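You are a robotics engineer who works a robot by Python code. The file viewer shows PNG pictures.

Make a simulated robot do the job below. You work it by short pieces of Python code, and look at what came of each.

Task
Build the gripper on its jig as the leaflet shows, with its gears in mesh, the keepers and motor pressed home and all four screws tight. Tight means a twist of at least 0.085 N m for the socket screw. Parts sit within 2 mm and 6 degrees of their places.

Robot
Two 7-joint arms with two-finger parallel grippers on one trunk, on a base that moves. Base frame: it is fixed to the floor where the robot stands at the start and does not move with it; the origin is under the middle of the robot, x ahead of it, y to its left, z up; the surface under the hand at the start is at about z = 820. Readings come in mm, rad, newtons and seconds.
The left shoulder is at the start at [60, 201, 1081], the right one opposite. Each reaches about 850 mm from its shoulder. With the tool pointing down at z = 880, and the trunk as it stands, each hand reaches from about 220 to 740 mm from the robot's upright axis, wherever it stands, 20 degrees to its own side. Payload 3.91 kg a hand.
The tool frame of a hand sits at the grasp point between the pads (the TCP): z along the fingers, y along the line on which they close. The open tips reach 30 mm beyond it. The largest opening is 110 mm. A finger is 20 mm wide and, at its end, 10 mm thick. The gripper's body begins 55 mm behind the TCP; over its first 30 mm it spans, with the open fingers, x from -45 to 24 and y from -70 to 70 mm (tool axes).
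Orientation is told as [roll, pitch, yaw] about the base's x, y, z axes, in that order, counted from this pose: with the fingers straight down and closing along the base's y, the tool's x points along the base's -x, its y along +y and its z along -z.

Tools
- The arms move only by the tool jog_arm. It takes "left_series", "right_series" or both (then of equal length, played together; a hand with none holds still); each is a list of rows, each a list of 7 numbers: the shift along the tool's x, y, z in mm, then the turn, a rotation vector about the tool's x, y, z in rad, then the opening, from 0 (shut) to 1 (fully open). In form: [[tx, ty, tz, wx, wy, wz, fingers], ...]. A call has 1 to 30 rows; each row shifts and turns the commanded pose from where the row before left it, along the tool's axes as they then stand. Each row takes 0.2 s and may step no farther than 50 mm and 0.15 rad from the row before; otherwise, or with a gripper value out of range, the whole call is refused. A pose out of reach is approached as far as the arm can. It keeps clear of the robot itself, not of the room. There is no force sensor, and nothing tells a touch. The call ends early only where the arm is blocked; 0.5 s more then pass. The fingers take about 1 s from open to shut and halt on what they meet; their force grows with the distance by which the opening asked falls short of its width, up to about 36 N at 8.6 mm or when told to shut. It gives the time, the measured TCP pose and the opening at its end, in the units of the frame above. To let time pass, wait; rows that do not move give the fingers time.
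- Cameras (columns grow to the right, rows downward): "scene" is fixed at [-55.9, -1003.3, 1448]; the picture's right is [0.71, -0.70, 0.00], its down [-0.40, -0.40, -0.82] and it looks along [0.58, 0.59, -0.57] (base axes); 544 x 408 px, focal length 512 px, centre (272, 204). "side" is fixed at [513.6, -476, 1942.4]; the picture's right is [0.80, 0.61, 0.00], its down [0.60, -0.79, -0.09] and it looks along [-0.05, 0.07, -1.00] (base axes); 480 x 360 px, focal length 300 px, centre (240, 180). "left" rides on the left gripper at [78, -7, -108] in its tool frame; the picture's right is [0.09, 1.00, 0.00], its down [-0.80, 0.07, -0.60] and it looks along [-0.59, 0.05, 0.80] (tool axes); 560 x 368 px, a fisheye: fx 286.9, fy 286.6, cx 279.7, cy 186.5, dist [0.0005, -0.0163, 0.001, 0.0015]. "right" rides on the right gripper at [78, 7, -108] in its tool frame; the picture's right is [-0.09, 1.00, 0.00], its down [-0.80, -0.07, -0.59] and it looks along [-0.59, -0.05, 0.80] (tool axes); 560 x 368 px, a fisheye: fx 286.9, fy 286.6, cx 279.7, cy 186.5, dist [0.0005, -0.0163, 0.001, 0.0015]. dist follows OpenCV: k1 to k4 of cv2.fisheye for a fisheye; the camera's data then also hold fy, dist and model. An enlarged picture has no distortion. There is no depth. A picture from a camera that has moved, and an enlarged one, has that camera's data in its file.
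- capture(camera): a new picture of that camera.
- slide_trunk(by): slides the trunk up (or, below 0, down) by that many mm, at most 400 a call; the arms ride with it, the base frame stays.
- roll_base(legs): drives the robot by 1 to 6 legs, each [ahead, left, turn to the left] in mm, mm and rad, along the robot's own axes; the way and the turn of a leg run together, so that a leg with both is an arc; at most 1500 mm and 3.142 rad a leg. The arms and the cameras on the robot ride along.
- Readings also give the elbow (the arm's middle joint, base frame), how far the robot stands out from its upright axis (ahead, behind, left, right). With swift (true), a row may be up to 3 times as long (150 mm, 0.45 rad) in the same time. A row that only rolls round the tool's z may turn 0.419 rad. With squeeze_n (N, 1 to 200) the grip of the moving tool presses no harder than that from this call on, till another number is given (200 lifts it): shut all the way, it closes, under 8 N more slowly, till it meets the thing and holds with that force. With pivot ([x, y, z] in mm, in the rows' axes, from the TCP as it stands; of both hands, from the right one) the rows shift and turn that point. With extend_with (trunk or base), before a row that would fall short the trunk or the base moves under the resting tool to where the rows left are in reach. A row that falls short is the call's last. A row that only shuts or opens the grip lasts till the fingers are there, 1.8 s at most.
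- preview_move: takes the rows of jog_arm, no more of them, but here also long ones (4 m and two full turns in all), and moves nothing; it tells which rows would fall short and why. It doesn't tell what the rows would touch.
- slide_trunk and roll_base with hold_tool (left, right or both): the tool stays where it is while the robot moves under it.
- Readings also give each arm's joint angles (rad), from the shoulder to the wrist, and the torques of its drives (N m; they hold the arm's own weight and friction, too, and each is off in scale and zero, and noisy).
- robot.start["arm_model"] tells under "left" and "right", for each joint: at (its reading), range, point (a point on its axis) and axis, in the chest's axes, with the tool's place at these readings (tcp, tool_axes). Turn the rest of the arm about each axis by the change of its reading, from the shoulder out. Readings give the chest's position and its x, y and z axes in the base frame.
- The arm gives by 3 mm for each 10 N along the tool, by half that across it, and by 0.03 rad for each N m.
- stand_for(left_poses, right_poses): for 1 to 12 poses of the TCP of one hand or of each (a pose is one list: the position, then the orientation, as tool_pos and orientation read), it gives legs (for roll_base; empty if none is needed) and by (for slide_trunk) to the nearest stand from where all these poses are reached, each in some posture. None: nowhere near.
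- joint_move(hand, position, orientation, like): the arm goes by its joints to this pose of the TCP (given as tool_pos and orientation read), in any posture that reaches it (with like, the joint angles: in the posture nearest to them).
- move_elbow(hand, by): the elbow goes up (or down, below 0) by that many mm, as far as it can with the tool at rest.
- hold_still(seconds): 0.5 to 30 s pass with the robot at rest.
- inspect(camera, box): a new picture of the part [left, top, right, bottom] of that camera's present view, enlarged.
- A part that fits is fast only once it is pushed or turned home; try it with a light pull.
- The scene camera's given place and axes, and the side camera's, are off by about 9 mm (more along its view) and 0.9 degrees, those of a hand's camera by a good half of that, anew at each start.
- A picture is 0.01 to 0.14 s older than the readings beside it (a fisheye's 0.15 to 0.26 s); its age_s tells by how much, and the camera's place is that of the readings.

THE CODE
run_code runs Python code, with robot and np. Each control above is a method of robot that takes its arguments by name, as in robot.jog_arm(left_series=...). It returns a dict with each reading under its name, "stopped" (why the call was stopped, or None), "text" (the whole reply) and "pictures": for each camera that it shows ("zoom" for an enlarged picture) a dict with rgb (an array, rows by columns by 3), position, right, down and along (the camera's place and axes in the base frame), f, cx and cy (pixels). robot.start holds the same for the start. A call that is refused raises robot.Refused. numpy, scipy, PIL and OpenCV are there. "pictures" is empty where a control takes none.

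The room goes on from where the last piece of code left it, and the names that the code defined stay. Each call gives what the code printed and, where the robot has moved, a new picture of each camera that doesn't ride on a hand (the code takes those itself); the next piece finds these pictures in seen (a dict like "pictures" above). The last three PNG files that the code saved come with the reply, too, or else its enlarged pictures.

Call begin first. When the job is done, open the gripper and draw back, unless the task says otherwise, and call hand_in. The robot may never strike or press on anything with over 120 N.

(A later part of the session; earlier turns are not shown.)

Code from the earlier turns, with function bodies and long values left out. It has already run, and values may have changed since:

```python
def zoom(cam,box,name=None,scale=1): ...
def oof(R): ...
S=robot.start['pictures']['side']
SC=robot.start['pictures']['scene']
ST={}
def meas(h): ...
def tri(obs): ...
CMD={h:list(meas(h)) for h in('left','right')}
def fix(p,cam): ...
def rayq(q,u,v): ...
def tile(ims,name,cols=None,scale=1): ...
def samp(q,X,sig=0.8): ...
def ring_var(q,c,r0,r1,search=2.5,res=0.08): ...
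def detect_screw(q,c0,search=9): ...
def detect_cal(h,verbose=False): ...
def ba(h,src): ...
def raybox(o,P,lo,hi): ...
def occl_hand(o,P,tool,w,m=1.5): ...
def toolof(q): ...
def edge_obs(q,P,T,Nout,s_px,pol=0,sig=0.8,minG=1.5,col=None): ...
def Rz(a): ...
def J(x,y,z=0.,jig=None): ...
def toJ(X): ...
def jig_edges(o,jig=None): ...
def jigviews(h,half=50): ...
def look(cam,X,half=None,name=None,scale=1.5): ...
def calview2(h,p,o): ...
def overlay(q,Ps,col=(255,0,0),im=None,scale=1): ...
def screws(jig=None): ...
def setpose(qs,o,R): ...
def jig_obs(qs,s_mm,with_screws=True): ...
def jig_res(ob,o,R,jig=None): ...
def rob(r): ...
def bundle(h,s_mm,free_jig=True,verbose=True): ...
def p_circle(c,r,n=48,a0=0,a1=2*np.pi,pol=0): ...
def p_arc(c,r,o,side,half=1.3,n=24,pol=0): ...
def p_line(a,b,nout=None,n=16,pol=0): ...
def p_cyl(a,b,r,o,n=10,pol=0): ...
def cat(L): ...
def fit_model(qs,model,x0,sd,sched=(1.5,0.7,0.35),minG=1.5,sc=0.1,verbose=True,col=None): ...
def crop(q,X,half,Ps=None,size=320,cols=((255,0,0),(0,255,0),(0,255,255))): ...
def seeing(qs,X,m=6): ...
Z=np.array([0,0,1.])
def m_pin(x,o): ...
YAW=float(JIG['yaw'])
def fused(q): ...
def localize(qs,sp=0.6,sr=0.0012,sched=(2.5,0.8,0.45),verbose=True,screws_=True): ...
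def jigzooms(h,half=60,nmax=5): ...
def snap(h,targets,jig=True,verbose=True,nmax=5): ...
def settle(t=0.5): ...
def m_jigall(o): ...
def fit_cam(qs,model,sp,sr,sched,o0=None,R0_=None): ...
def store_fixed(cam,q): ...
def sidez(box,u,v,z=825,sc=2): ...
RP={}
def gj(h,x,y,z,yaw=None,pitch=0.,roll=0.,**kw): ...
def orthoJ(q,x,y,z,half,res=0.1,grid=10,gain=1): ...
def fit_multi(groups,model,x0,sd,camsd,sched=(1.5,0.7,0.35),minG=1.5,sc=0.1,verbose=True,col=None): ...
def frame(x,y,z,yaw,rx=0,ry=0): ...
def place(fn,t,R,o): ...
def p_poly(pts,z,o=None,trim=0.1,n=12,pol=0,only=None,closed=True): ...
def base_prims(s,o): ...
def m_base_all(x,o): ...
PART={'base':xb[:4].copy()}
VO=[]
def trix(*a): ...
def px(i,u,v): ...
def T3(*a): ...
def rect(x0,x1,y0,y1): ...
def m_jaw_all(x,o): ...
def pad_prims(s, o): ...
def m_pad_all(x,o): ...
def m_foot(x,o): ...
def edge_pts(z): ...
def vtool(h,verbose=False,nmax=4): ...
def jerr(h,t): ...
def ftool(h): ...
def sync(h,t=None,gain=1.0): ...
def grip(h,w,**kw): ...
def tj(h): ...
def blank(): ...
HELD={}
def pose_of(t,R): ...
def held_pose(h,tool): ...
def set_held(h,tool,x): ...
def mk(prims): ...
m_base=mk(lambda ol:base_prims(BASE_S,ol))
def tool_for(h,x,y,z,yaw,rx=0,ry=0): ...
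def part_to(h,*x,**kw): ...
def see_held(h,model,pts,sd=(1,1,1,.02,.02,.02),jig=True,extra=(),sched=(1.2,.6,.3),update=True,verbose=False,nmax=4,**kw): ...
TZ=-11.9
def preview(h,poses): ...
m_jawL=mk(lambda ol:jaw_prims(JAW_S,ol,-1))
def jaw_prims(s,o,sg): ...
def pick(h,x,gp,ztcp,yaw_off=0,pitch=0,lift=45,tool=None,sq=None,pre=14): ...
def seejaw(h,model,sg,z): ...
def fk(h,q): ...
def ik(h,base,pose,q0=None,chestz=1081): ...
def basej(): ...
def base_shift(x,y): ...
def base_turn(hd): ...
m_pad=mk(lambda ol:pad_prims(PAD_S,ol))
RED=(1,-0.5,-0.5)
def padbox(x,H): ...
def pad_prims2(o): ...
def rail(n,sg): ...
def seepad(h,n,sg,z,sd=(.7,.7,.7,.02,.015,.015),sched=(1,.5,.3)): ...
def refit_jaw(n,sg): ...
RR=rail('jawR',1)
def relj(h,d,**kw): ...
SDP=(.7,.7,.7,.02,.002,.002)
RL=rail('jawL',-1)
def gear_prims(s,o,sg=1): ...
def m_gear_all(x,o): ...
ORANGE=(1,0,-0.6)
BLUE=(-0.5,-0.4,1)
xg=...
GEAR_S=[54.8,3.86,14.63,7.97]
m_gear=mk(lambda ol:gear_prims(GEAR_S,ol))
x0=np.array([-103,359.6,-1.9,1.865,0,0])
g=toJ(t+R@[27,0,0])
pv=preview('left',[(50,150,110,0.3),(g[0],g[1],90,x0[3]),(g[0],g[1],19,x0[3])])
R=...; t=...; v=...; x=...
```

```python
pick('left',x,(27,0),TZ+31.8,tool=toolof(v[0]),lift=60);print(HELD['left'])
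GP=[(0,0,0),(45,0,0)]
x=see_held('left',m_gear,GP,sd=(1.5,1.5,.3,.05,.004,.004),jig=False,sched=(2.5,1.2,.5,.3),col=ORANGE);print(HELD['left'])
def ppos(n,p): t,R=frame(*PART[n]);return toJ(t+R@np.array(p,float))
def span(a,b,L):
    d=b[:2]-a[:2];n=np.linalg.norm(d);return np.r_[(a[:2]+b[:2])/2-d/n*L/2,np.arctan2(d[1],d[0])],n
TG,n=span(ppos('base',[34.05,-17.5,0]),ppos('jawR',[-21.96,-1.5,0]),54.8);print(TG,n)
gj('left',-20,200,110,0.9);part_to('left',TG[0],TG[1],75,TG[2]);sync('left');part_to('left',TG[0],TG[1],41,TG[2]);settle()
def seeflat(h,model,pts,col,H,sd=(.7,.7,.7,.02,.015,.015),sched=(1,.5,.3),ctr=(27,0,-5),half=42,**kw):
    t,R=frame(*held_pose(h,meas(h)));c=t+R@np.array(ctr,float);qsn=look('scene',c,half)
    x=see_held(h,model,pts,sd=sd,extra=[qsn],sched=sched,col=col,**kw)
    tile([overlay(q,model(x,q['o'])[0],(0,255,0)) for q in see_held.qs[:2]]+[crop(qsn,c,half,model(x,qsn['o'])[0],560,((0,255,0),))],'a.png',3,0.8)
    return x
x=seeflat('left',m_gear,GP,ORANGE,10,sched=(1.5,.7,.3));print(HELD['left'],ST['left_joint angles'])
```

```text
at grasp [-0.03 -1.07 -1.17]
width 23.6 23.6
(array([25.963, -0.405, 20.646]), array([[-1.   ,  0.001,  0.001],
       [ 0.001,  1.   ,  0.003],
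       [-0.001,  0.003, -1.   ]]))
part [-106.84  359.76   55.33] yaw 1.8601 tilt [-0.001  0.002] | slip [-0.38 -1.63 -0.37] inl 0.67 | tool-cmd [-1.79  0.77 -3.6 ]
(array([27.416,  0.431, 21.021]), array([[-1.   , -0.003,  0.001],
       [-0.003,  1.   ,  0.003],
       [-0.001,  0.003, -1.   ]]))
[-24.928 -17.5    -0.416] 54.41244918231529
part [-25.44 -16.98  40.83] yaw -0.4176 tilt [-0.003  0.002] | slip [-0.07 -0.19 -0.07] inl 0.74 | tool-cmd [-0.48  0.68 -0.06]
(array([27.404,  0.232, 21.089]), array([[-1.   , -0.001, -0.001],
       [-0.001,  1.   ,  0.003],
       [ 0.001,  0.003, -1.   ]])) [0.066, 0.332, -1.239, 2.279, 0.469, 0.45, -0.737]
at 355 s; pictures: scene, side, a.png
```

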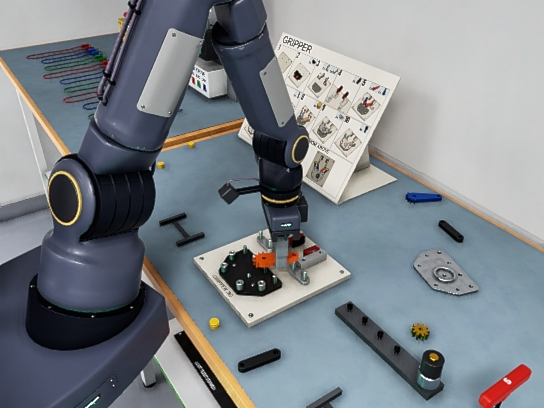

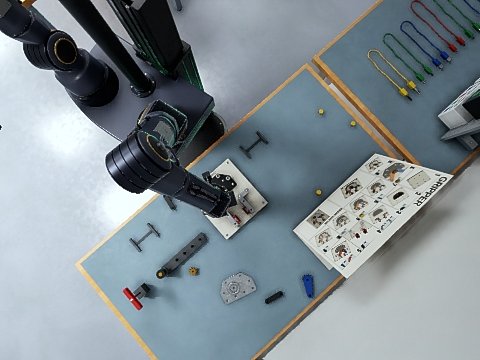

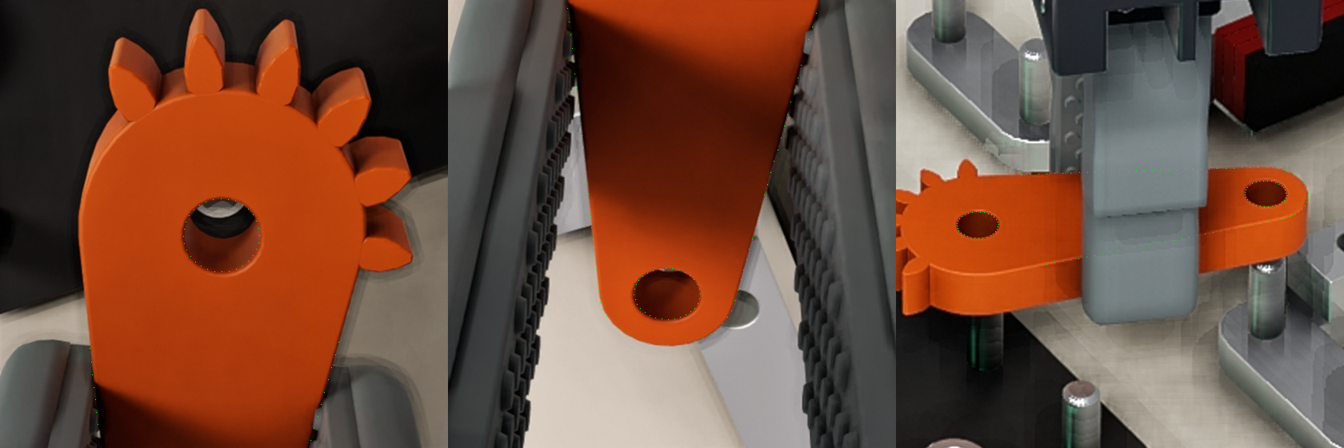

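```python
def lower(h,see,T,zs,first_tol=1.2,block=1.5,tries=4,tilt=0.03):
    x=see_held.x
    for k,z in enumerate(zs):
        sync(h,see_held.tool,0.5);part_to(h,T[0],T[1],z,T[2],step=2);settle();x=see()
        n=0
        while (k==0 and np.hypot(*(x[:2]-T[:2]))>first_tol) and n<tries:
            sync(h,see_held.tool,0.6);part_to(h,T[0],T[1],z,T[2]);settle();x=see();n+=1
        while 0<k<len(zs)-1 and x[2]>z+block and n<tries and max(abs(x[4:]))<tilt:
            relj(h,np.r_[(T[:2]-x[:2])*1.1,0],step=0.5);settle();x=see();n+=1
        if max(abs(x[4:]))>tilt or (k<len(zs)-1 and k>0 and x[2]>z+block): print('NOT DOWN at stage',k);return x,False
    return x,True
see=lambda:seeflat('left',m_gear,GP,ORANGE,10)
x,ok=lower('left',see,TG,[37.7,32.5,25,17.4])
```

```text
part [-24.57 -17.71  37.41] yaw -0.4181 tilt [-0.006  0.002] | slip [ 0.05  0.   -0.15] inl 0.73 | tool-cmd [ 0.32 -0.18 -0.15]
part [-24.42 -17.19  32.98] yaw -0.4098 tilt [-0.001 -0.008] | slip [-0.07  0.04 -0.06] inl 0.73 | tool-cmd [0.62 0.38 0.55]
part [-25.04 -17.55  24.74] yaw -0.4183 tilt [ 0.008 -0.004] | slip [ 0.01  0.01 -0.03] inl 0.71 | tool-cmd [-0.18 -0.21 -0.24]
part [-25.3  -17.91  17.73] yaw -0.4186 tilt [-0.004  0.004] | slip [-0.04  0.04 -0.06] inl 0.52 | tool-cmd [-0.33 -0.52  0.35]
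at 361 s; pictures: scene, side, a.png
```

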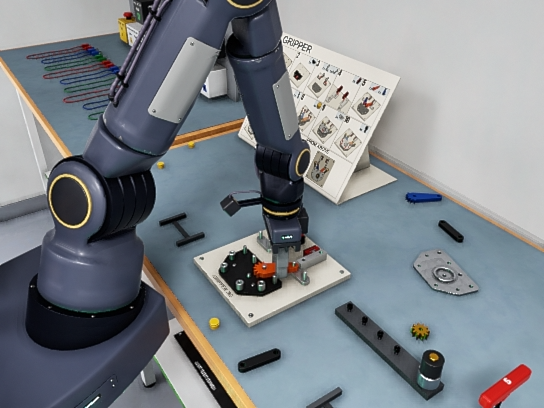

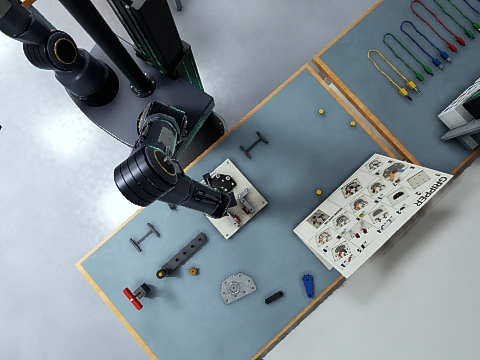

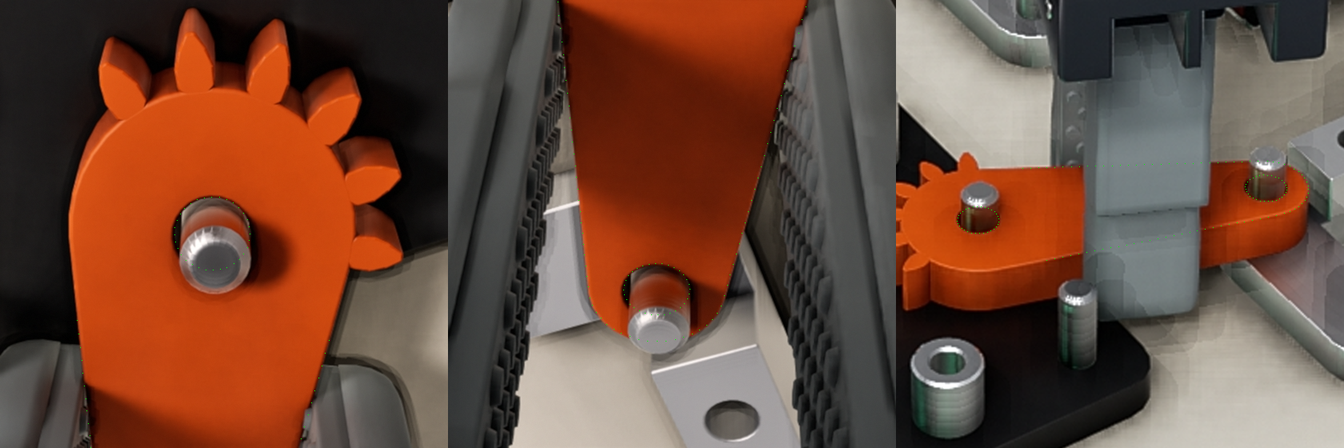

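```python
grip('left',31);relj('left',[0,0,50],step=15);settle();sync('left')
qs=snap('left',[J(-20,-17,18),J(20,-36,18)]);qsn=look('scene',J(0,-28,15),45)
PART['orange']=fit_model(qs+[qsn],m_gear,[TG[0],TG[1],18,TG[2],0,0],[1,1,1,.03,.02,.02],sched=(1,.5,.3),col=ORANGE)
SCq=fix(SC,'scene');Sq=fix(S,'side')
for n,a,b in[('leaf top right',(400.5,76),(347,278)),('leaf bottom right',(337,205),(293,230.5)),('foot',(397.5,179.5),(330,270))]:
    X,e=tri([(SCq['o'],rayq(SCq,*a)),(Sq['o'],rayq(Sq,*b))]);print(n,toJ(X).round(0),e)
gj('left',120,-40,150,-0.3)
print(base_shift(-456,-25))
qa=fix(zoom('side',[120,70,280,190],'a.png',2),'side')
```

```text
loc left shift [ 0.364 -1.024  0.252] rot [-1.125 -0.11   0.832] sides [17 26 74 53] screws 1 med 0.012 inl 0.99
fit [-25.304 -17.462  17.623  -0.419  -0.005   0.001] sd [0.022 0.026 0.043 0.001 0.002 0.001] | n,inl: [(64, 0.7), (91, 0.8), (138, 0.7)]
leaf top right [394. 104. 256.] [1.19, 1.19]
leaf bottom right [247. 102. -11.] [0.29, 0.29]
foot [439. 106. -10.] [0.79, 0.79]
[-453.817  -32.025   -1.308]
at 366 s; pictures: scene, side, a.png
```

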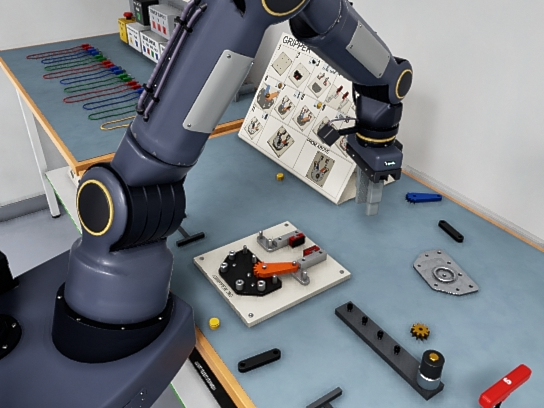

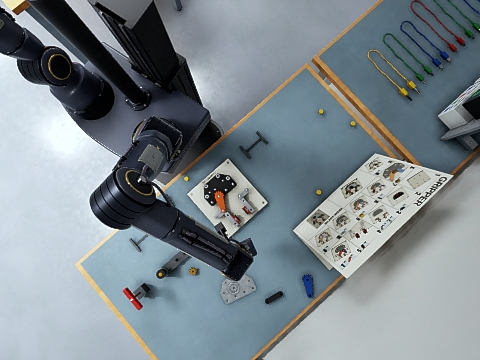

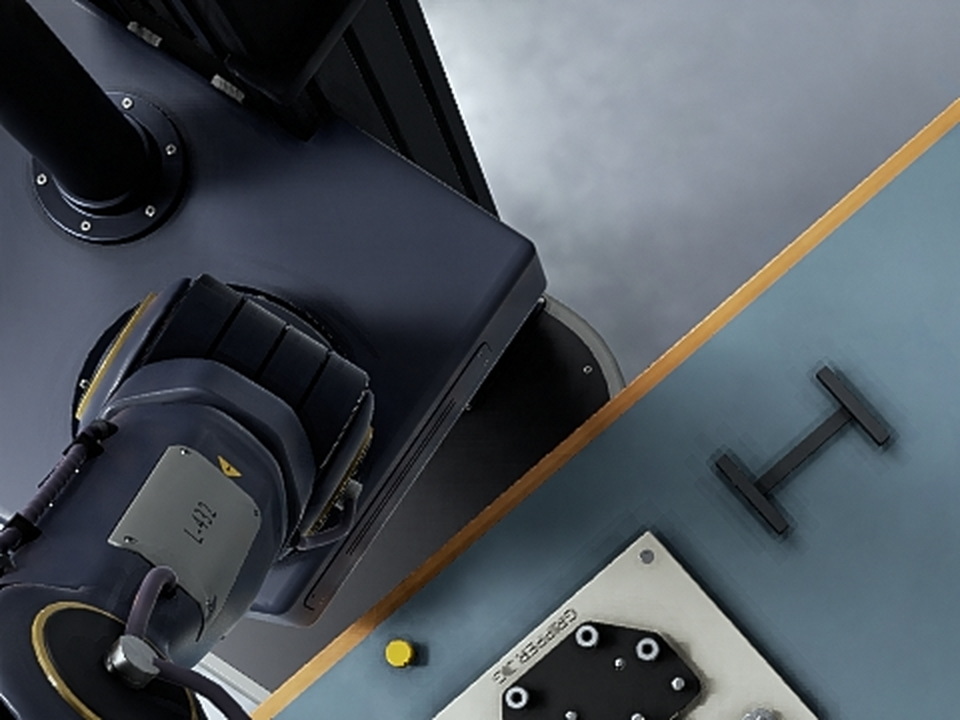

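```python
sync('left')
a=toJ(RP['bl_tip']);b=toJ(RP['bl_piv']);x0=np.r_[b[:2],-2.2,np.arctan2(*(a-b)[[1,0]]),0,0]
qsn=look('scene',J(425,10,-5),45);qsd=look('side',J(425,10,-5),45)
xbl=fit_model([qsn],m_gear,x0,[4,4,.02,.08,1e-4,1e-4],sched=(4,2,1,.5),col=BLUE)
xbl2=fit_model([qsd],m_gear,x0,[4,4,.02,.08,1e-4,1e-4],sched=(4,2,1,.5),col=BLUE)
tile([crop(qsn,J(425,10,-5),45,m_gear(xbl,qsn['o'])[0],500,((0,255,0),)),orthoJ(qsd,425,10,-2.2,45,0.18)],'a.png')
t,R=frame(*xbl);g=toJ(t+R@[21,0,0])
for pit in(-0.1,-0.15,-0.2,-0.25):
    print(pit,preview('left',[(330,-20,90,-0.5,pit),(g[0]-12,g[1]+6,60,-0.5,pit),(g[0],g[1],20,-0.5,pit)]),ik('left',basej(),(g[0],g[1],20,-0.5,pit),ST['left_joint angles']))
```

```text
fit [408.422  22.877  -2.201  -0.589   0.      0.   ] sd [0.049 0.046 0.02  0.001 0.    0.   ] | n,inl: [(144, 0.76)]
fit [407.609  22.466  -2.201  -0.588   0.      0.   ] sd [0.033 0.035 0.02  0.001 0.    0.   ] | n,inl: [(144, 0.44)]
-0.1 left hand would fall short: row 3 (row 3: joint 4 at its end (1 is at the shoulder); short by 11.0 mm and 0.0 rad; no clear posture reaches the last pose from here; it does with the base 71.0 mm ahead and 71.0 to the left; it does with the tool turned by [0.052, -0.524, 0.035] rad about the base axes; with extend_with the robot looks for a place from which the rows are in reach) (3.1, array([ 1.36,  1.25, -0.9 ,  0.06,  0.89,  1.42, -0.62]))
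-0.15 every row is in reach (0.0, array([ 1.31,  1.19, -0.87,  0.23,  0.89,  1.33, -0.7 ]))
-0.2 every row is in reach (0.0, array([ 1.26,  1.14, -0.86,  0.39,  0.91,  1.23, -0.78]))
-0.25 every row is in reach (0.0, array([ 1.23,  1.1 , -0.84,  0.51,  0.93,  1.15, -0.85]))
at 366 s; pictures: scene, side, a.png
```

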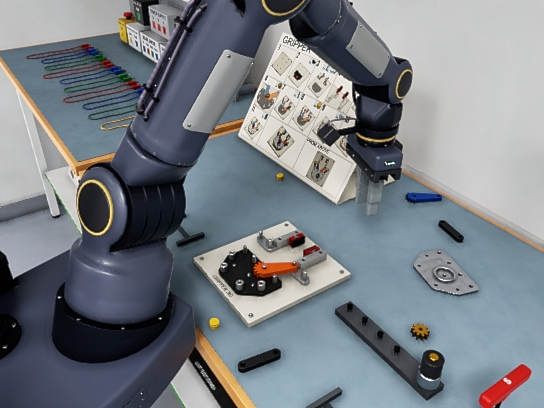

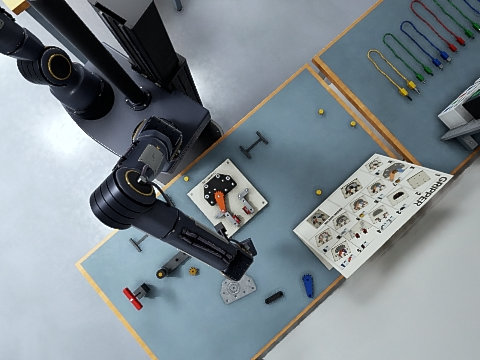

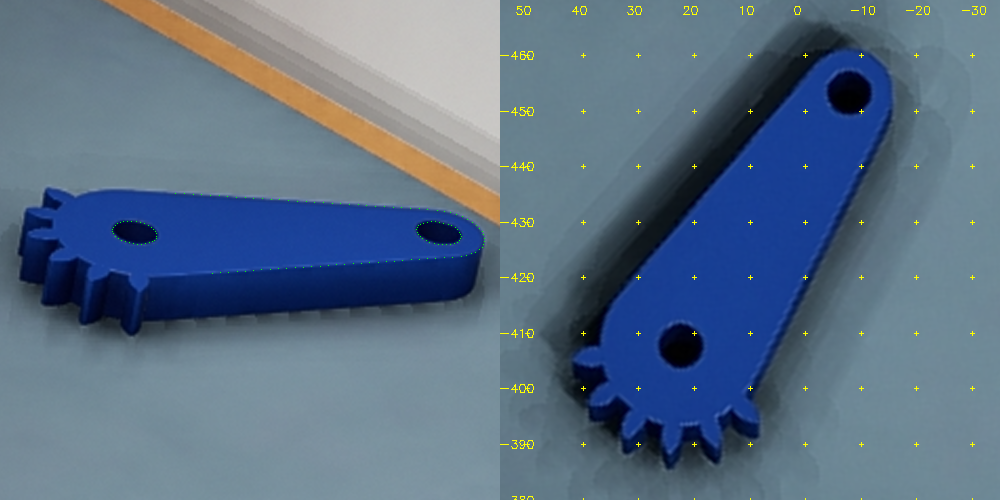

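```python
gj('left',330,-40,100,-0.3,-0.2,g=48/110);sync('left');gj('left',405,0,65,-0.42,-0.2,step=25);settle();sync('left')
t,R=frame(*xbl)
v=snap('left',[t+R@[20,0,0]],jig=False)
x=fit_model(v,m_gear,xbl,[3,3,.02,.05,1e-4,1e-4],sched=(3,1.5,.6,.3),col=BLUE)
qsn=look('scene',J(380,40,90),130);qsd=look('side',J(380,40,90),130)
tile([overlay(v[0],m_gear(x,v[0]['o'])[0],(0,255,0)),qsn['rgb'],qsd['rgb']],'a.png',3,0.9);print(ST['left_joint angles'],toJ(ST['left_elbow']))
```

```text
fit [407.136  24.338  -2.199  -0.586   0.     -0.   ] sd [0.026 0.025 0.02  0.001 0.    0.   ] | n,inl: [(140, 0.94)]
[1.127, 0.965, -0.833, 0.675, 0.82, 1.175, -0.775] [ 74.681 -73.577 346.4  ]
at 370 s; pictures: scene, side, a.png
```

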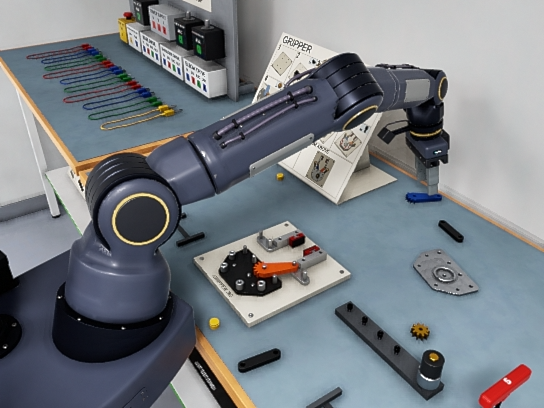

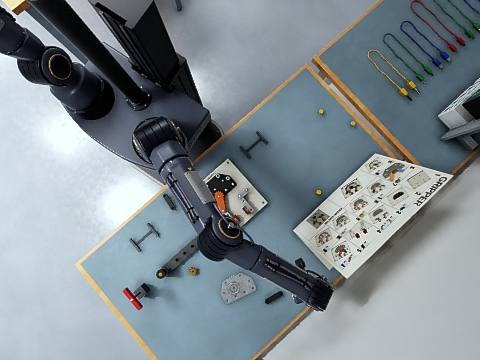

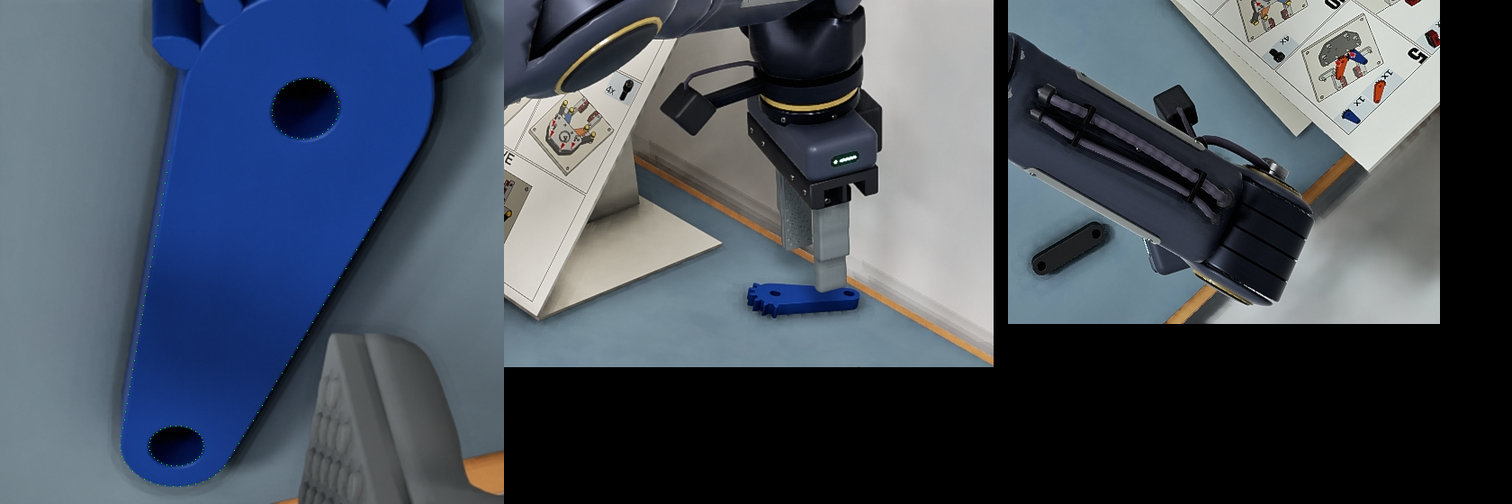

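```python
pick('left',x,(21,0),TZ+32.8,yaw_off=0.11,pitch=-0.2,tool=toolof(v[0]),lift=0)
relj('left',[0,0,8],step=8);gj('left',370,-20,70,-0.42,-0.2,step=20);settle()
x=see_held('left',m_gear,GP,sd=(2,2,.3,.1,.004,.004),jig=False,sched=(3,1.5,.6,.3),col=BLUE);print(HELD['left'],ST['left_width'])
tile([overlay(q,m_gear(x,q['o'])[0],(0,255,0)) for q in see_held.qs],'a.png',2,0.8)
TB,n=span(ppos('base',[34.05,17.5,0]),ppos('jawL',[-21.96,1.5,0]),54.8);print(TB,n)
p,R=tool_for('left',TB[0],TB[1],18,TB[2]);o=oof(R);print(toJ(p),o-[0,0,YAW])
print(ik('left',basej(),(*toJ(p),o[2]-YAW,o[1],o[0]),ST['left_joint angles']))
```

```text
at grasp [ 0.98 -0.2   1.52]
width 23.8 23.8
part [352.03  -9.29  47.13] yaw -0.5029 tilt [-0.004 -0.006] | slip [ 0.97 -1.12  0.27] inl 0.76 | tool-cmd [0.2  1.07 1.45]
(array([24.898,  1.375, 19.816]), array([[-0.979, -0.079, -0.189],
       [-0.08 ,  0.997, -0.   ],
       [ 0.189,  0.015, -0.982]])) 23.8
[-25.133  17.266   0.414] 54.02365243125861
[-6.259 25.879 42.168] [-0.    -0.19   0.494]
(0.0, array([ 0.35,  0.37, -1.3 ,  2.5 ,  1.64,  0.29, -1.29]))
at 377 s; pictures: scene, side, a.png
```

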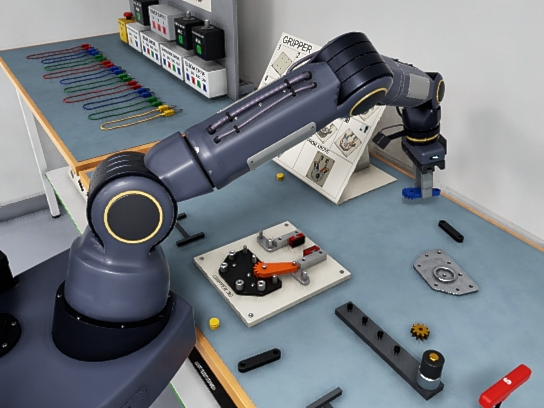

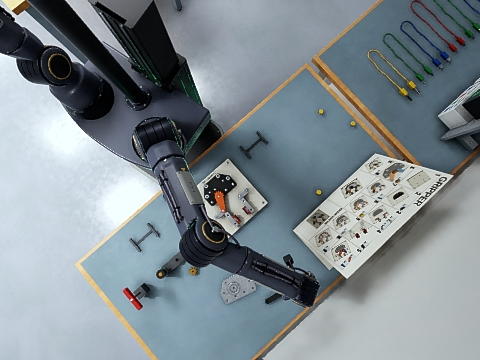

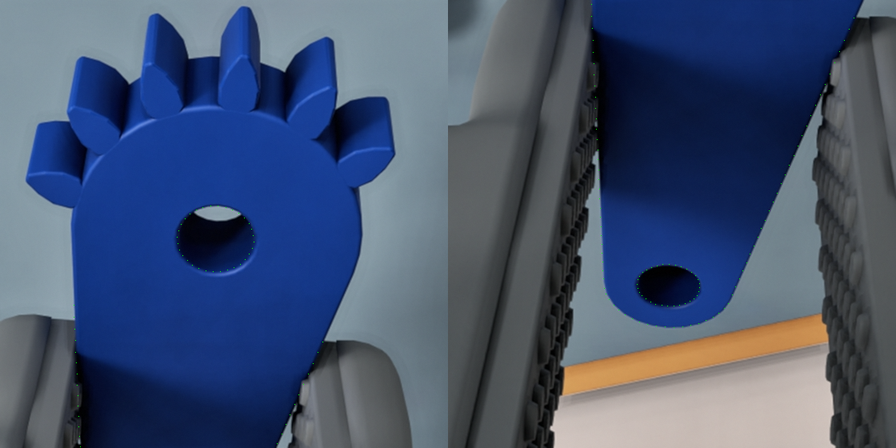

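```python
def put(h,x,y,ztop,yaw,open_w,above=45):
    part_to(h,x,y,ztop+above,yaw);sync(h);part_to(h,x,y,ztop+6,yaw,step=15);settle();sync(h,gain=0.7)
    part_to(h,x,y,ztop-0.3,yaw,step=3);settle();print('put err',jerr(h,ftool(h))[0].round(2));grip(h,open_w);relj(h,[0,0,50],step=17)
put('left',160,5,-2.2,0.2,40)
a=toJ(RP['l2a']);b=toJ(RP['l2b']);c=(a+b)/2;yl=np.arctan2(*(b-a)[[1,0]]);print(c,yl)
print(preview('left',[(280,-100,90,0.7),(c[0],c[1],60,yl),(c[0],c[1],19,yl)]))
gj('left',280,-100,90,0.7);sync('left');gj('left',c[0],c[1],60,yl);settle()
v=snap('left',[(J(c[0],c[1],-2),38)],jig=False);qsn=look('scene',J(c[0],c[1],-2),40)
tile([orthoJ(v[0],c[0],c[1],-2.2,40,0.14,10,1.8),np.clip(255*(qsn['rgb']/255.)**(1/1.8),0,255)],'a.png');print(ST['left_joint angles'])
```

```text
put err [ 0.68 -0.4  -0.34]
[ 374.53  -108.631   -2.2  ] 1.3560673725862549
every row is in reach
[0.897, 1.105, -1.203, 0.578, 0.981, 1.422, 1.218]
at 387 s; pictures: scene, side, a.png
```

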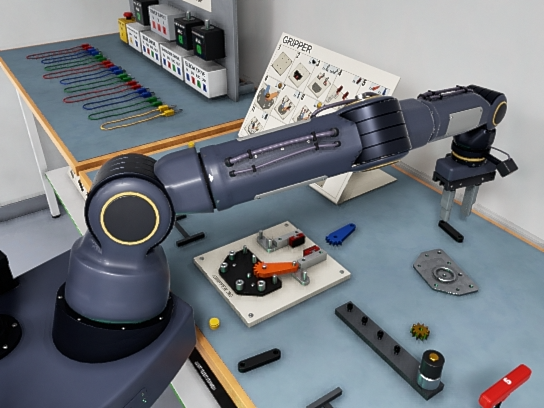

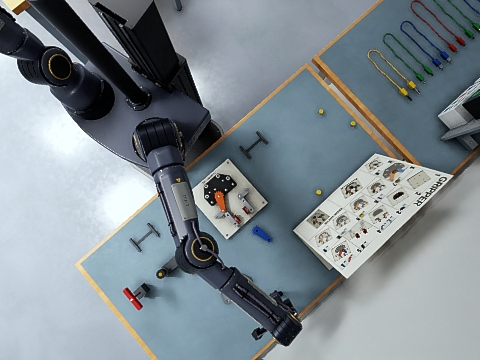

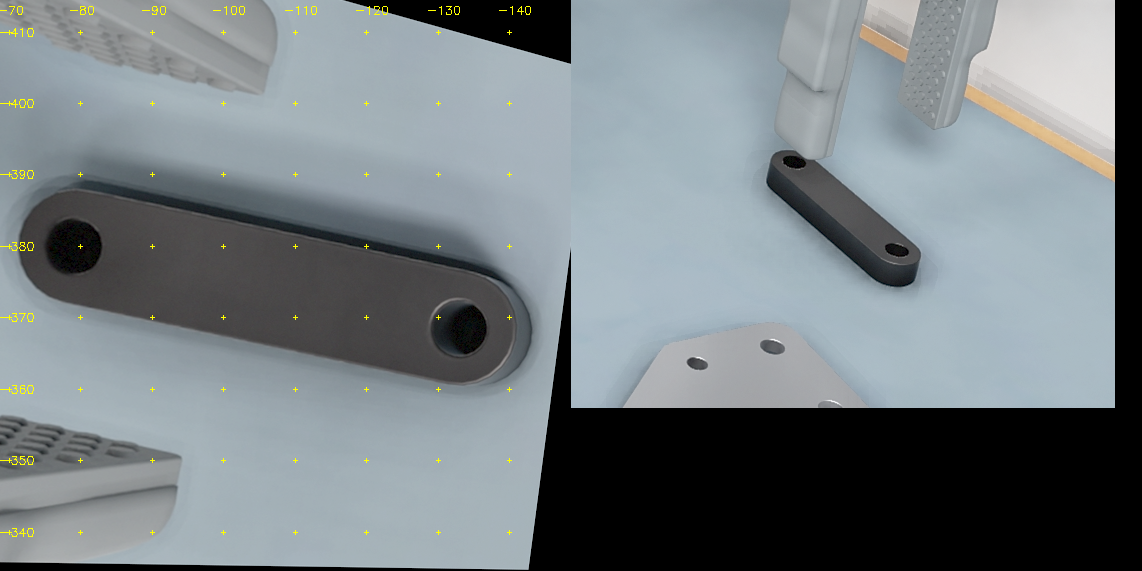

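```python
def link_prims(o,H=9.7):
    L=[p_circle([0,0,0],3.86,32),p_circle([54.8,0,0],3.86,32)]
    for k in(1,-1):
        n=np.array([0,k,0.]);l=p_line([2,7.97*k,0],[52.8,7.97*k,0],n,30,0)
        if n@(l[0][0]-o)<0: l=(l[0]-[0,0,H],)+l[1:3]+(np.full(30,1),)
        L.append(l)
    for c,a in[(54.8,0),(0,np.pi)]:
        P,T,N,pol=p_circle([c,0,0],7.97,20,a-1.4,a+1.4,0);near=((P-o)*N).sum(1)<0;P[near,2]-=H;L.append((P,T,N,np.where(near,1,0)))
    return cat(L)
m_link=mk(link_prims)
x=fit_model(v,m_link,[368.6,-132.8,-2.2,yl,0,0],[3,3,.02,.05,1e-4,1e-4],sched=(1.2,.6,.3),minG=0.8)
x2=fit_model([qsn],m_link,x,[3,3,.02,.05,1e-4,1e-4],sched=(2,1.2,.6,.3),minG=0.8)
tile([overlay(v[0],m_link(x,v[0]['o'])[0],(0,255,0)),crop(qsn,J(c[0],c[1],-5),35,m_link(x2,qsn['o'])[0],560,((0,255,0),))],'a.png',2,0.8)
pick('left',x,(27.4,0),TZ+31.8,tool=toolof(v[0]),lift=40)
put('left',160,-75,-2.2,0.0,34)
gj('left',120,-40,150,-0.2);print(base_shift(-500,10));sync('left')
```

```text
fit [ 368.626 -132.86    -2.183    1.361    0.      -0.   ] sd [0.025 0.023 0.02  0.001 0.    0.   ] | n,inl: [(163, 0.51)]
fit [ 369.7   -135.42    -2.185    1.358    0.       0.   ] sd [0.041 0.03  0.02  0.001 0.    0.   ] | n,inl: [(164, 0.59)]
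at grasp [-0.53 -0.41  0.17]
width 15.4 15.4
put err [0.29 0.17 0.93]
[-503.036   14.318   -1.307]
at 403 s; pictures: scene, side, a.png
```

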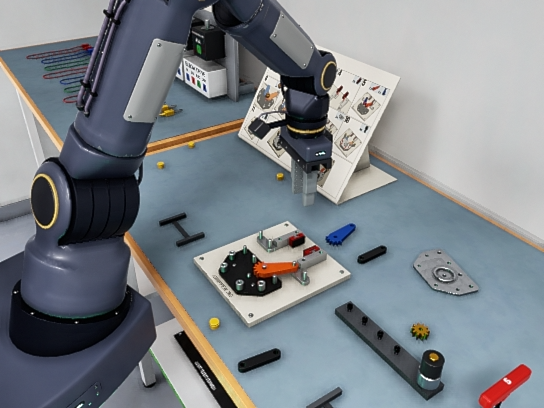

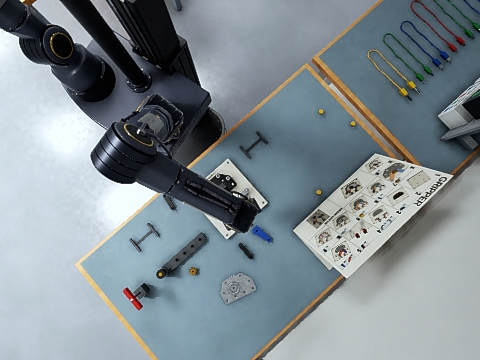

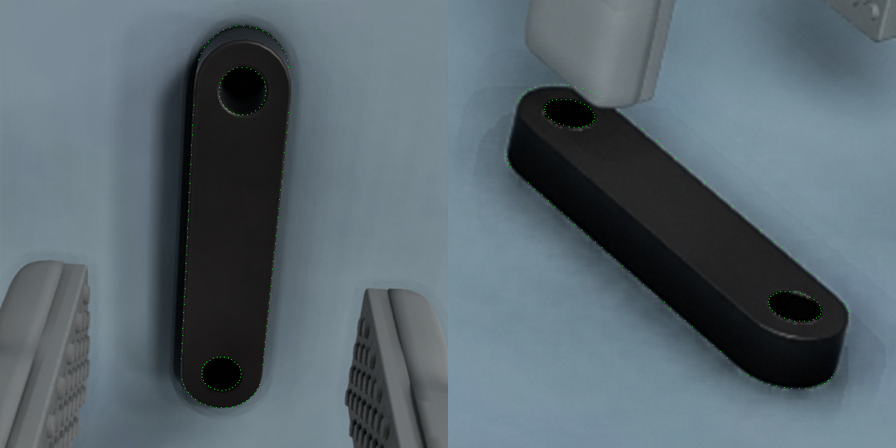

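```python
gj('left',10,20,90,0.2,g=50/110);settle()
qs=snap('left',[J(-25,17,20),J(-25,-40,20),J(-52,45,20),J(32,52,20),J(77,32,18)]);sync('left',toolof(qs[0]))
PART['base']=fit_model(qs+[look('scene',J(-55,0,15),60)],m_base,PART['base'],[1,1,.3,.02,.005,.005],sched=(.8,.4,.3),minG=1)
PART['jawL']=fit_model(qs+[look('scene',J(55,45,15),45)],m_jawL,PART['jawL'],[1,1,.3,.02,.005,.005],sched=(1,.5,.3))
TB,n=span(ppos('base',[34.05,17.5,0]),ppos('jawL',[-21.96,1.5,0]),54.8);print(TB,n)
def hover_fit(h,model,x0,gp,pts,col=None,zh=60,w=45,yaw_off=0,minG=1.5,need=0.45):
    x0=np.array(x0,float);t,R=frame(*x0);g=toJ(t+R@np.array([gp[0],gp[1],0.]))
    gj(h,g[0],g[1],max(zh+30,toJ(CMD[h][0])[2]),x0[3]+yaw_off,g=w/110);sync(h);gj(h,g[0],g[1],zh,x0[3]+yaw_off);settle()
    v=snap(h,[t+R@np.array(p,float) for p in pts],jig=False)
    x=fit_model(v,model,x0,[3,3,.02,.06,1e-4,1e-4],sched=(3.5,1.5,.6,.3),col=col,minG=minG)
    tile([overlay(q,model(x,q['o'])[0],(0,255,0)) for q in v],'a.png',len(v),0.7)
    inl=np.mean(np.abs(np.concatenate(fit_model.e))<0.15);assert inl>need,inl
    return x,toolof(v[0])
x,tl=hover_fit('left',m_gear,[160,5,-2.2,0.2,0,0],(27,0),GP,BLUE)
pick('left',x,(27,0),TZ+31.8,tool=tl,lift=65)
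x=see_held('left',m_gear,GP,sd=(1.5,1.5,.3,.05,.004,.004),jig=False,sched=(2.5,1.2,.5,.3),col=BLUE)
part_to('left',TB[0],TB[1],65,TB[2]);sync('left');part_to('left',TB[0],TB[1],41,TB[2]);settle()
x=seeflat('left',m_gear,GP,BLUE,10,sched=(1.5,.7,.3));print(HELD['left'],ST['left_joint angles'])
```

```text
loc left shift [ 0.021 -0.287 -0.259] rot [-0.336 -0.486  0.625] sides [43  0 67 78] screws 1 med 0.009 inl 0.99
fit [-58.771  -0.072   7.96   -0.002   0.002  -0.001] sd [0.01  0.012 0.017 0.    0.    0.001] | n,inl: [(62, 0.81), (124, 0.39), (134, 0.75), (383, 0.69)]
fit [47.278 37.833 18.    -0.001 -0.005 -0.001] sd [0.021 0.015 0.033 0.    0.001 0.001] | n,inl: [(129, 0.82), (190, 0.82), (257, 0.4)]
[-24.773  17.341   0.414] 54.62799046261075
fit [159.287   5.182  -2.211   0.204  -0.      0.   ] sd [0.02  0.02  0.02  0.001 0.    0.   ] | n,inl: [(59, 1.0), (107, 1.0)]
at grasp [0.66 0.45 0.95]
width 23.2 23.2
part [160.44   4.81  61.34] yaw 0.2055 tilt [ 0.002 -0.002] | slip [-0.29  0.48 -0.17] inl 0.69 | tool-cmd [ 2.15 -0.43 -0.38]
part [-25.87  17.22  41.01] yaw 0.4145 tilt [-0.01  -0.003] | slip [-0.1  -0.01  0.36] inl 0.88 | tool-cmd [-1.05 -0.1  -0.3 ]
(array([28.053,  0.305, 22.833]), array([[-1.   , -0.002, -0.001],
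       [-0.002,  1.   ,  0.011],
       [ 0.001,  0.011, -1.   ]])) [0.227, 0.421, -1.349, 2.21, 0.735, 0.583, -0.33]
at 418 s; pictures: scene, side, a.png
```

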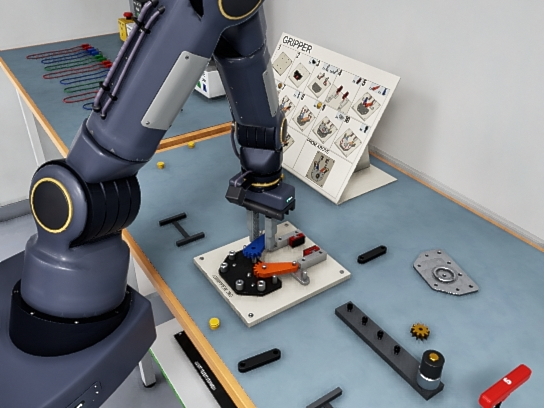

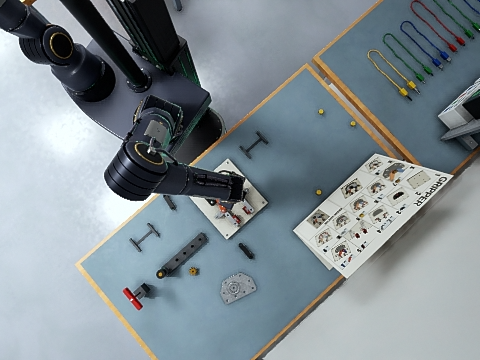

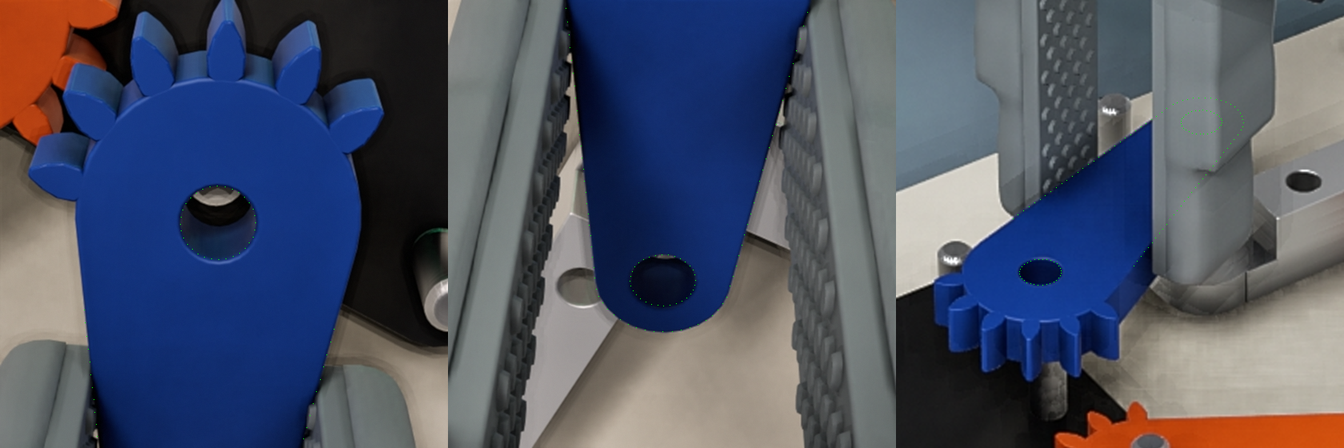

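```python
see=lambda:seeflat('left',m_gear,GP,BLUE,10,sd=(.7,.7,.7,.02,.008,.015))
x,ok=lower('left',see,TB,[37.9,32.5,25,17.4])
```

```text
part [-24.79  17.07  37.2 ] yaw 0.4155 tilt [ 0.001 -0.001] | slip [-0.01 -0.05  0.05] inl 0.88 | tool-cmd [-0.01 -0.3  -0.7 ]
part [-24.78  17.14  31.31] yaw 0.4144 tilt [ 0.006 -0.009] | slip [-0.06  0.03 -0.17] inl 0.91 | tool-cmd [ 0.01 -0.24 -0.98]
part [-25.08  18.03  24.63] yaw 0.4064 tilt [-0.001 -0.004] | slip [-0.08 -0.03  0.03] inl 0.83 | tool-cmd [-0.21  0.57 -0.34]
part [-24.97  17.2   18.07] yaw 0.4168 tilt [-0.007  0.   ] | slip [-0.1  -0.2   0.22] inl 0.69 | tool-cmd [-0.17  0.08  0.52]
at 424 s; pictures: scene, side, a.png
```

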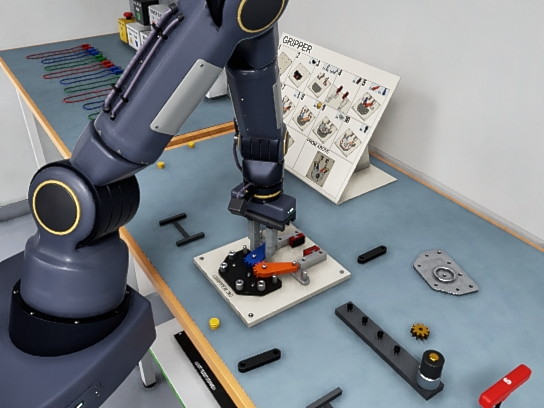

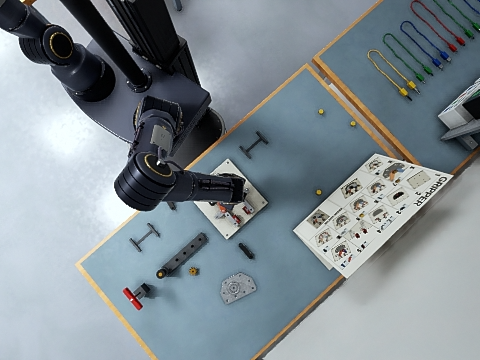

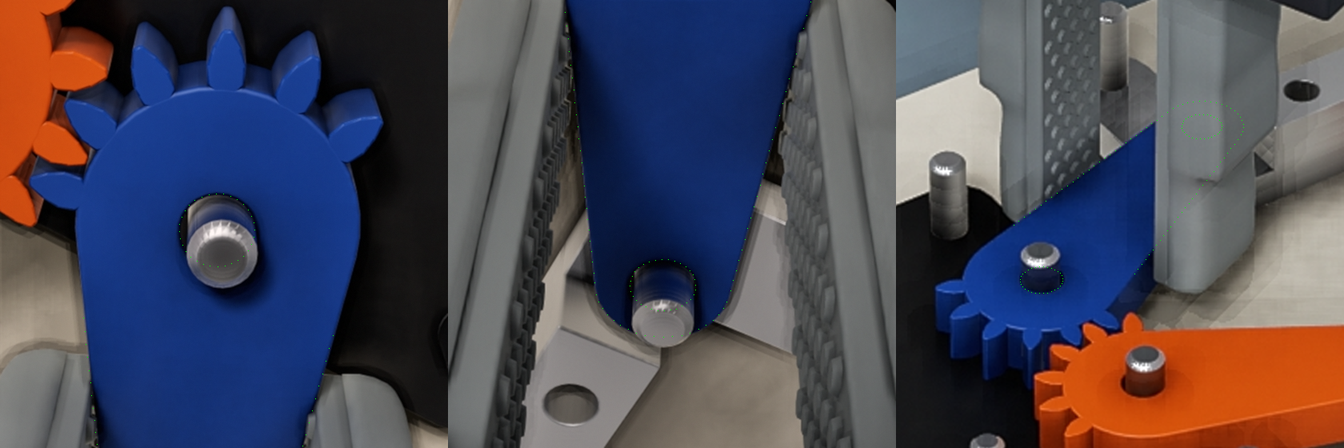

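```python
grip('left',31);relj('left',[0,0,50],step=15);gj('left',10,-5,75,0,g=60/110);settle()
qs=snap('left',[J(-40,-8,18),J(-20,17,18),J(20,36,18),J(20,-36,18)]);sync('left',toolof(qs[0]));qsn=look('scene',J(-10,0,15),60)
PART['blue']=fit_model(qs+[qsn],m_gear,[TB[0],TB[1],18,TB[2],0,0],[1,1,1,.03,.02,.02],sched=(1,.5,.3),col=BLUE)
PART['orange']=fit_model(qs+[qsn],m_gear,PART['orange'],[1,1,1,.03,.02,.02],sched=(1,.5,.3),col=ORANGE)
im1=orthoJ(qs[0],-42,-8,17.8,28,0.09,5,1.3)
c=toJ(RP['pinion']);gj('left',60,-150,140,0);gj('left',c[0]+20,c[1]+10,100,0,g=60/110);sync('left');gj('left',c[0]+35,c[1],65,0);settle()
v=snap('left',[J(c[0],c[1],-2)],jig=False)
tile([im1,orthoJ(v[0],c[0],c[1],-2.2,20,0.064,5,1.3)],'a.png');print(c)
```

```text
loc left shift [-0.543 -0.072 -0.334] rot [-0.201  0.328 -1.224] sides [ 0 10 77 71] screws 1 med 0.014 inl 0.99
fit [-25.005  17.187  17.961   0.416  -0.01   -0.002] sd [0.025 0.025 0.047 0.001 0.002 0.001] | n,inl: [(22, 0.41), (58, 0.79), (40, 1.0), (129, 0.73)]
fit [-25.253 -17.284  17.838  -0.419  -0.001   0.006] sd [0.024 0.03  0.043 0.001 0.002 0.001] | n,inl: [(33, 0.45), (1, 1.0), (61, 0.92), (138, 0.78)]
[ 113.602 -263.747   -2.2  ]
at 434 s; pictures: scene, side, a.png
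```

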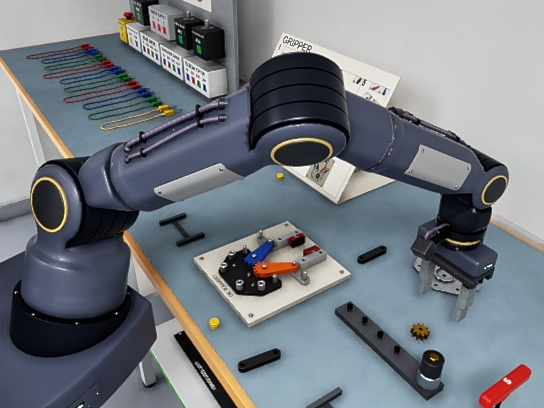

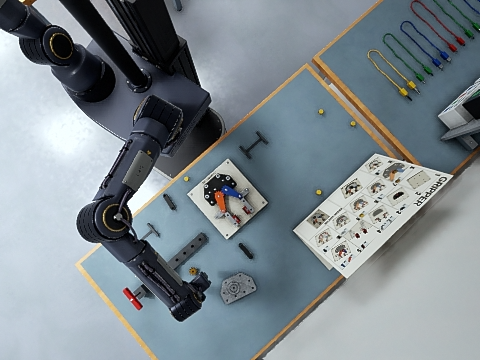

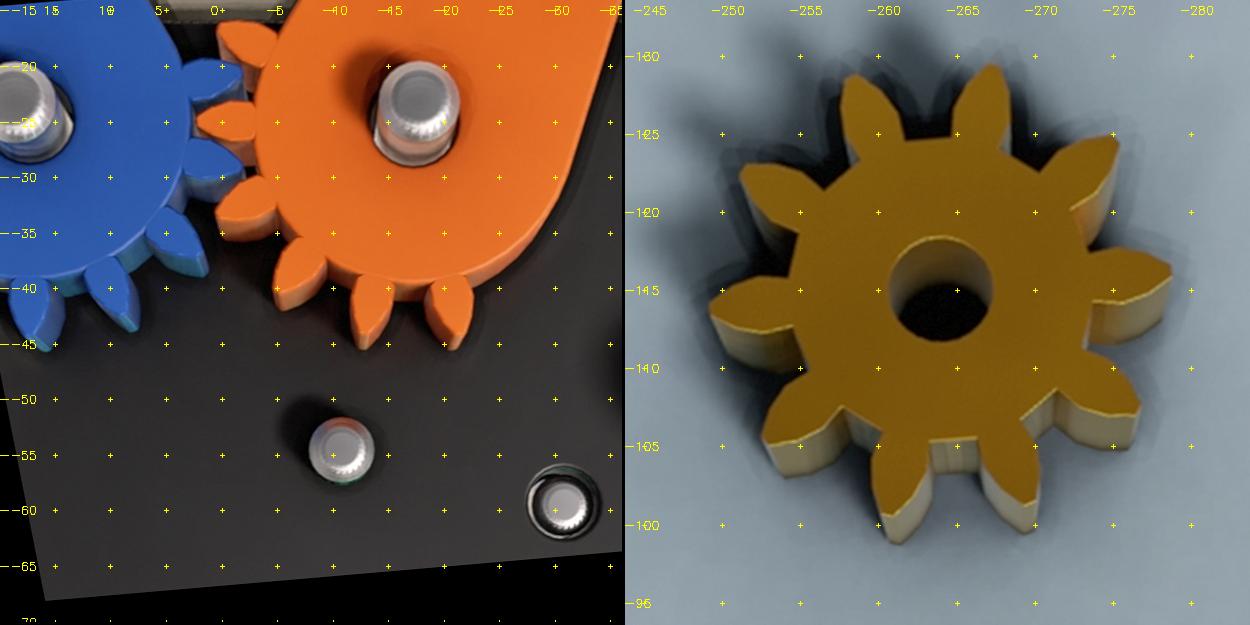

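```python
def pinion_prims(s,o):
    rh,w1,w2,rr=s;L=[p_circle([0,0,0],rh,32)]
    for k in range(10):
        R=Rz(k*np.pi/5)
        for sg in(1,-1):
            a=R@[12.6,sg*w1,0];b=R@[14.5,sg*w2,0];L.append(p_line(a,b,R@[0.5,sg*0.87,0],5,0))
        L.append(p_circle([0,0,0],rr,3,k*np.pi/5+0.21,k*np.pi/5+0.42))
    return cat(L)
GOLD=(1,0.6,-1)
def m_pin_all(x,o): return place(lambda ol:pinion_prims(x[4:],ol),*frame(*x[:4]),o)
xq=fit_model(v,m_pin_all,[115.1,-264,-2.0,np.radians(-13.3),3.35,1.5,0.5,9.7],[2,2,.01,.05,.3,.4,.4,.4],sched=(.7,.4,.25))
PIN_S=xq[4:].copy();m_pinion=mk(lambda ol:pinion_prims(PIN_S,ol))
x,tl=hover_fit('left',m_pinion,np.r_[xq[:4],0,0],(-3.5,0),[(0,0,0)],w=42)
pick('left',x,(-3.5,0),TZ+31.8,tool=tl,lift=70)
x=see_held('left',m_pinion,[(0,0,0)],sd=(1.5,1.5,.3,.05,.004,.004),jig=False,sched=(2,1,.5,.3));print(HELD['left'])
pc=ppos('base',[4.77,-10.82,0]);oc=PART['orange'][:2];print(pc,np.degrees(np.arctan2(*(pc[:2]-oc)[::-1])))
TP=np.r_[pc[:2],np.radians(5.4)]
tile([overlay(q,m_pinion(x,q['o'])[0],(0,255,0)) for q in see_held.qs],'b.png',1,0.8)
```

```text
fit [ 115.021 -263.939   -2.      -0.233    3.296    1.606    0.598    9.672] sd [0.014 0.013 0.01  0.001 0.02  0.027 0.026 0.024] | n,inl: [(162, 0.9)]
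fit [ 115.181 -264.219   -1.991   -0.23    -0.      -0.   ] sd [0.018 0.014 0.02  0.001 0.    0.   ] | n,inl: [(162, 0.92)]
at grasp [ 0.26 -1.19 -1.38]
width 27.1 27.1
part [ 116.92 -265.11   69.23] yaw -0.2320 tilt [-0.001  0.   ] | slip [ 0.37 -0.91  0.37] inl 0.98 | tool-cmd [ 1.68 -1.13 -0.52]
(array([-3.499,  0.253, 20.148]), array([[-1.   , -0.   ,  0.   ],
       [-0.   ,  1.   ,  0.002],
       [-0.   ,  0.002, -1.   ]]))
[-54.018 -10.899   7.941] 167.4840100981814
at 443 s; pictures: scene, side, a.png, b.png
```

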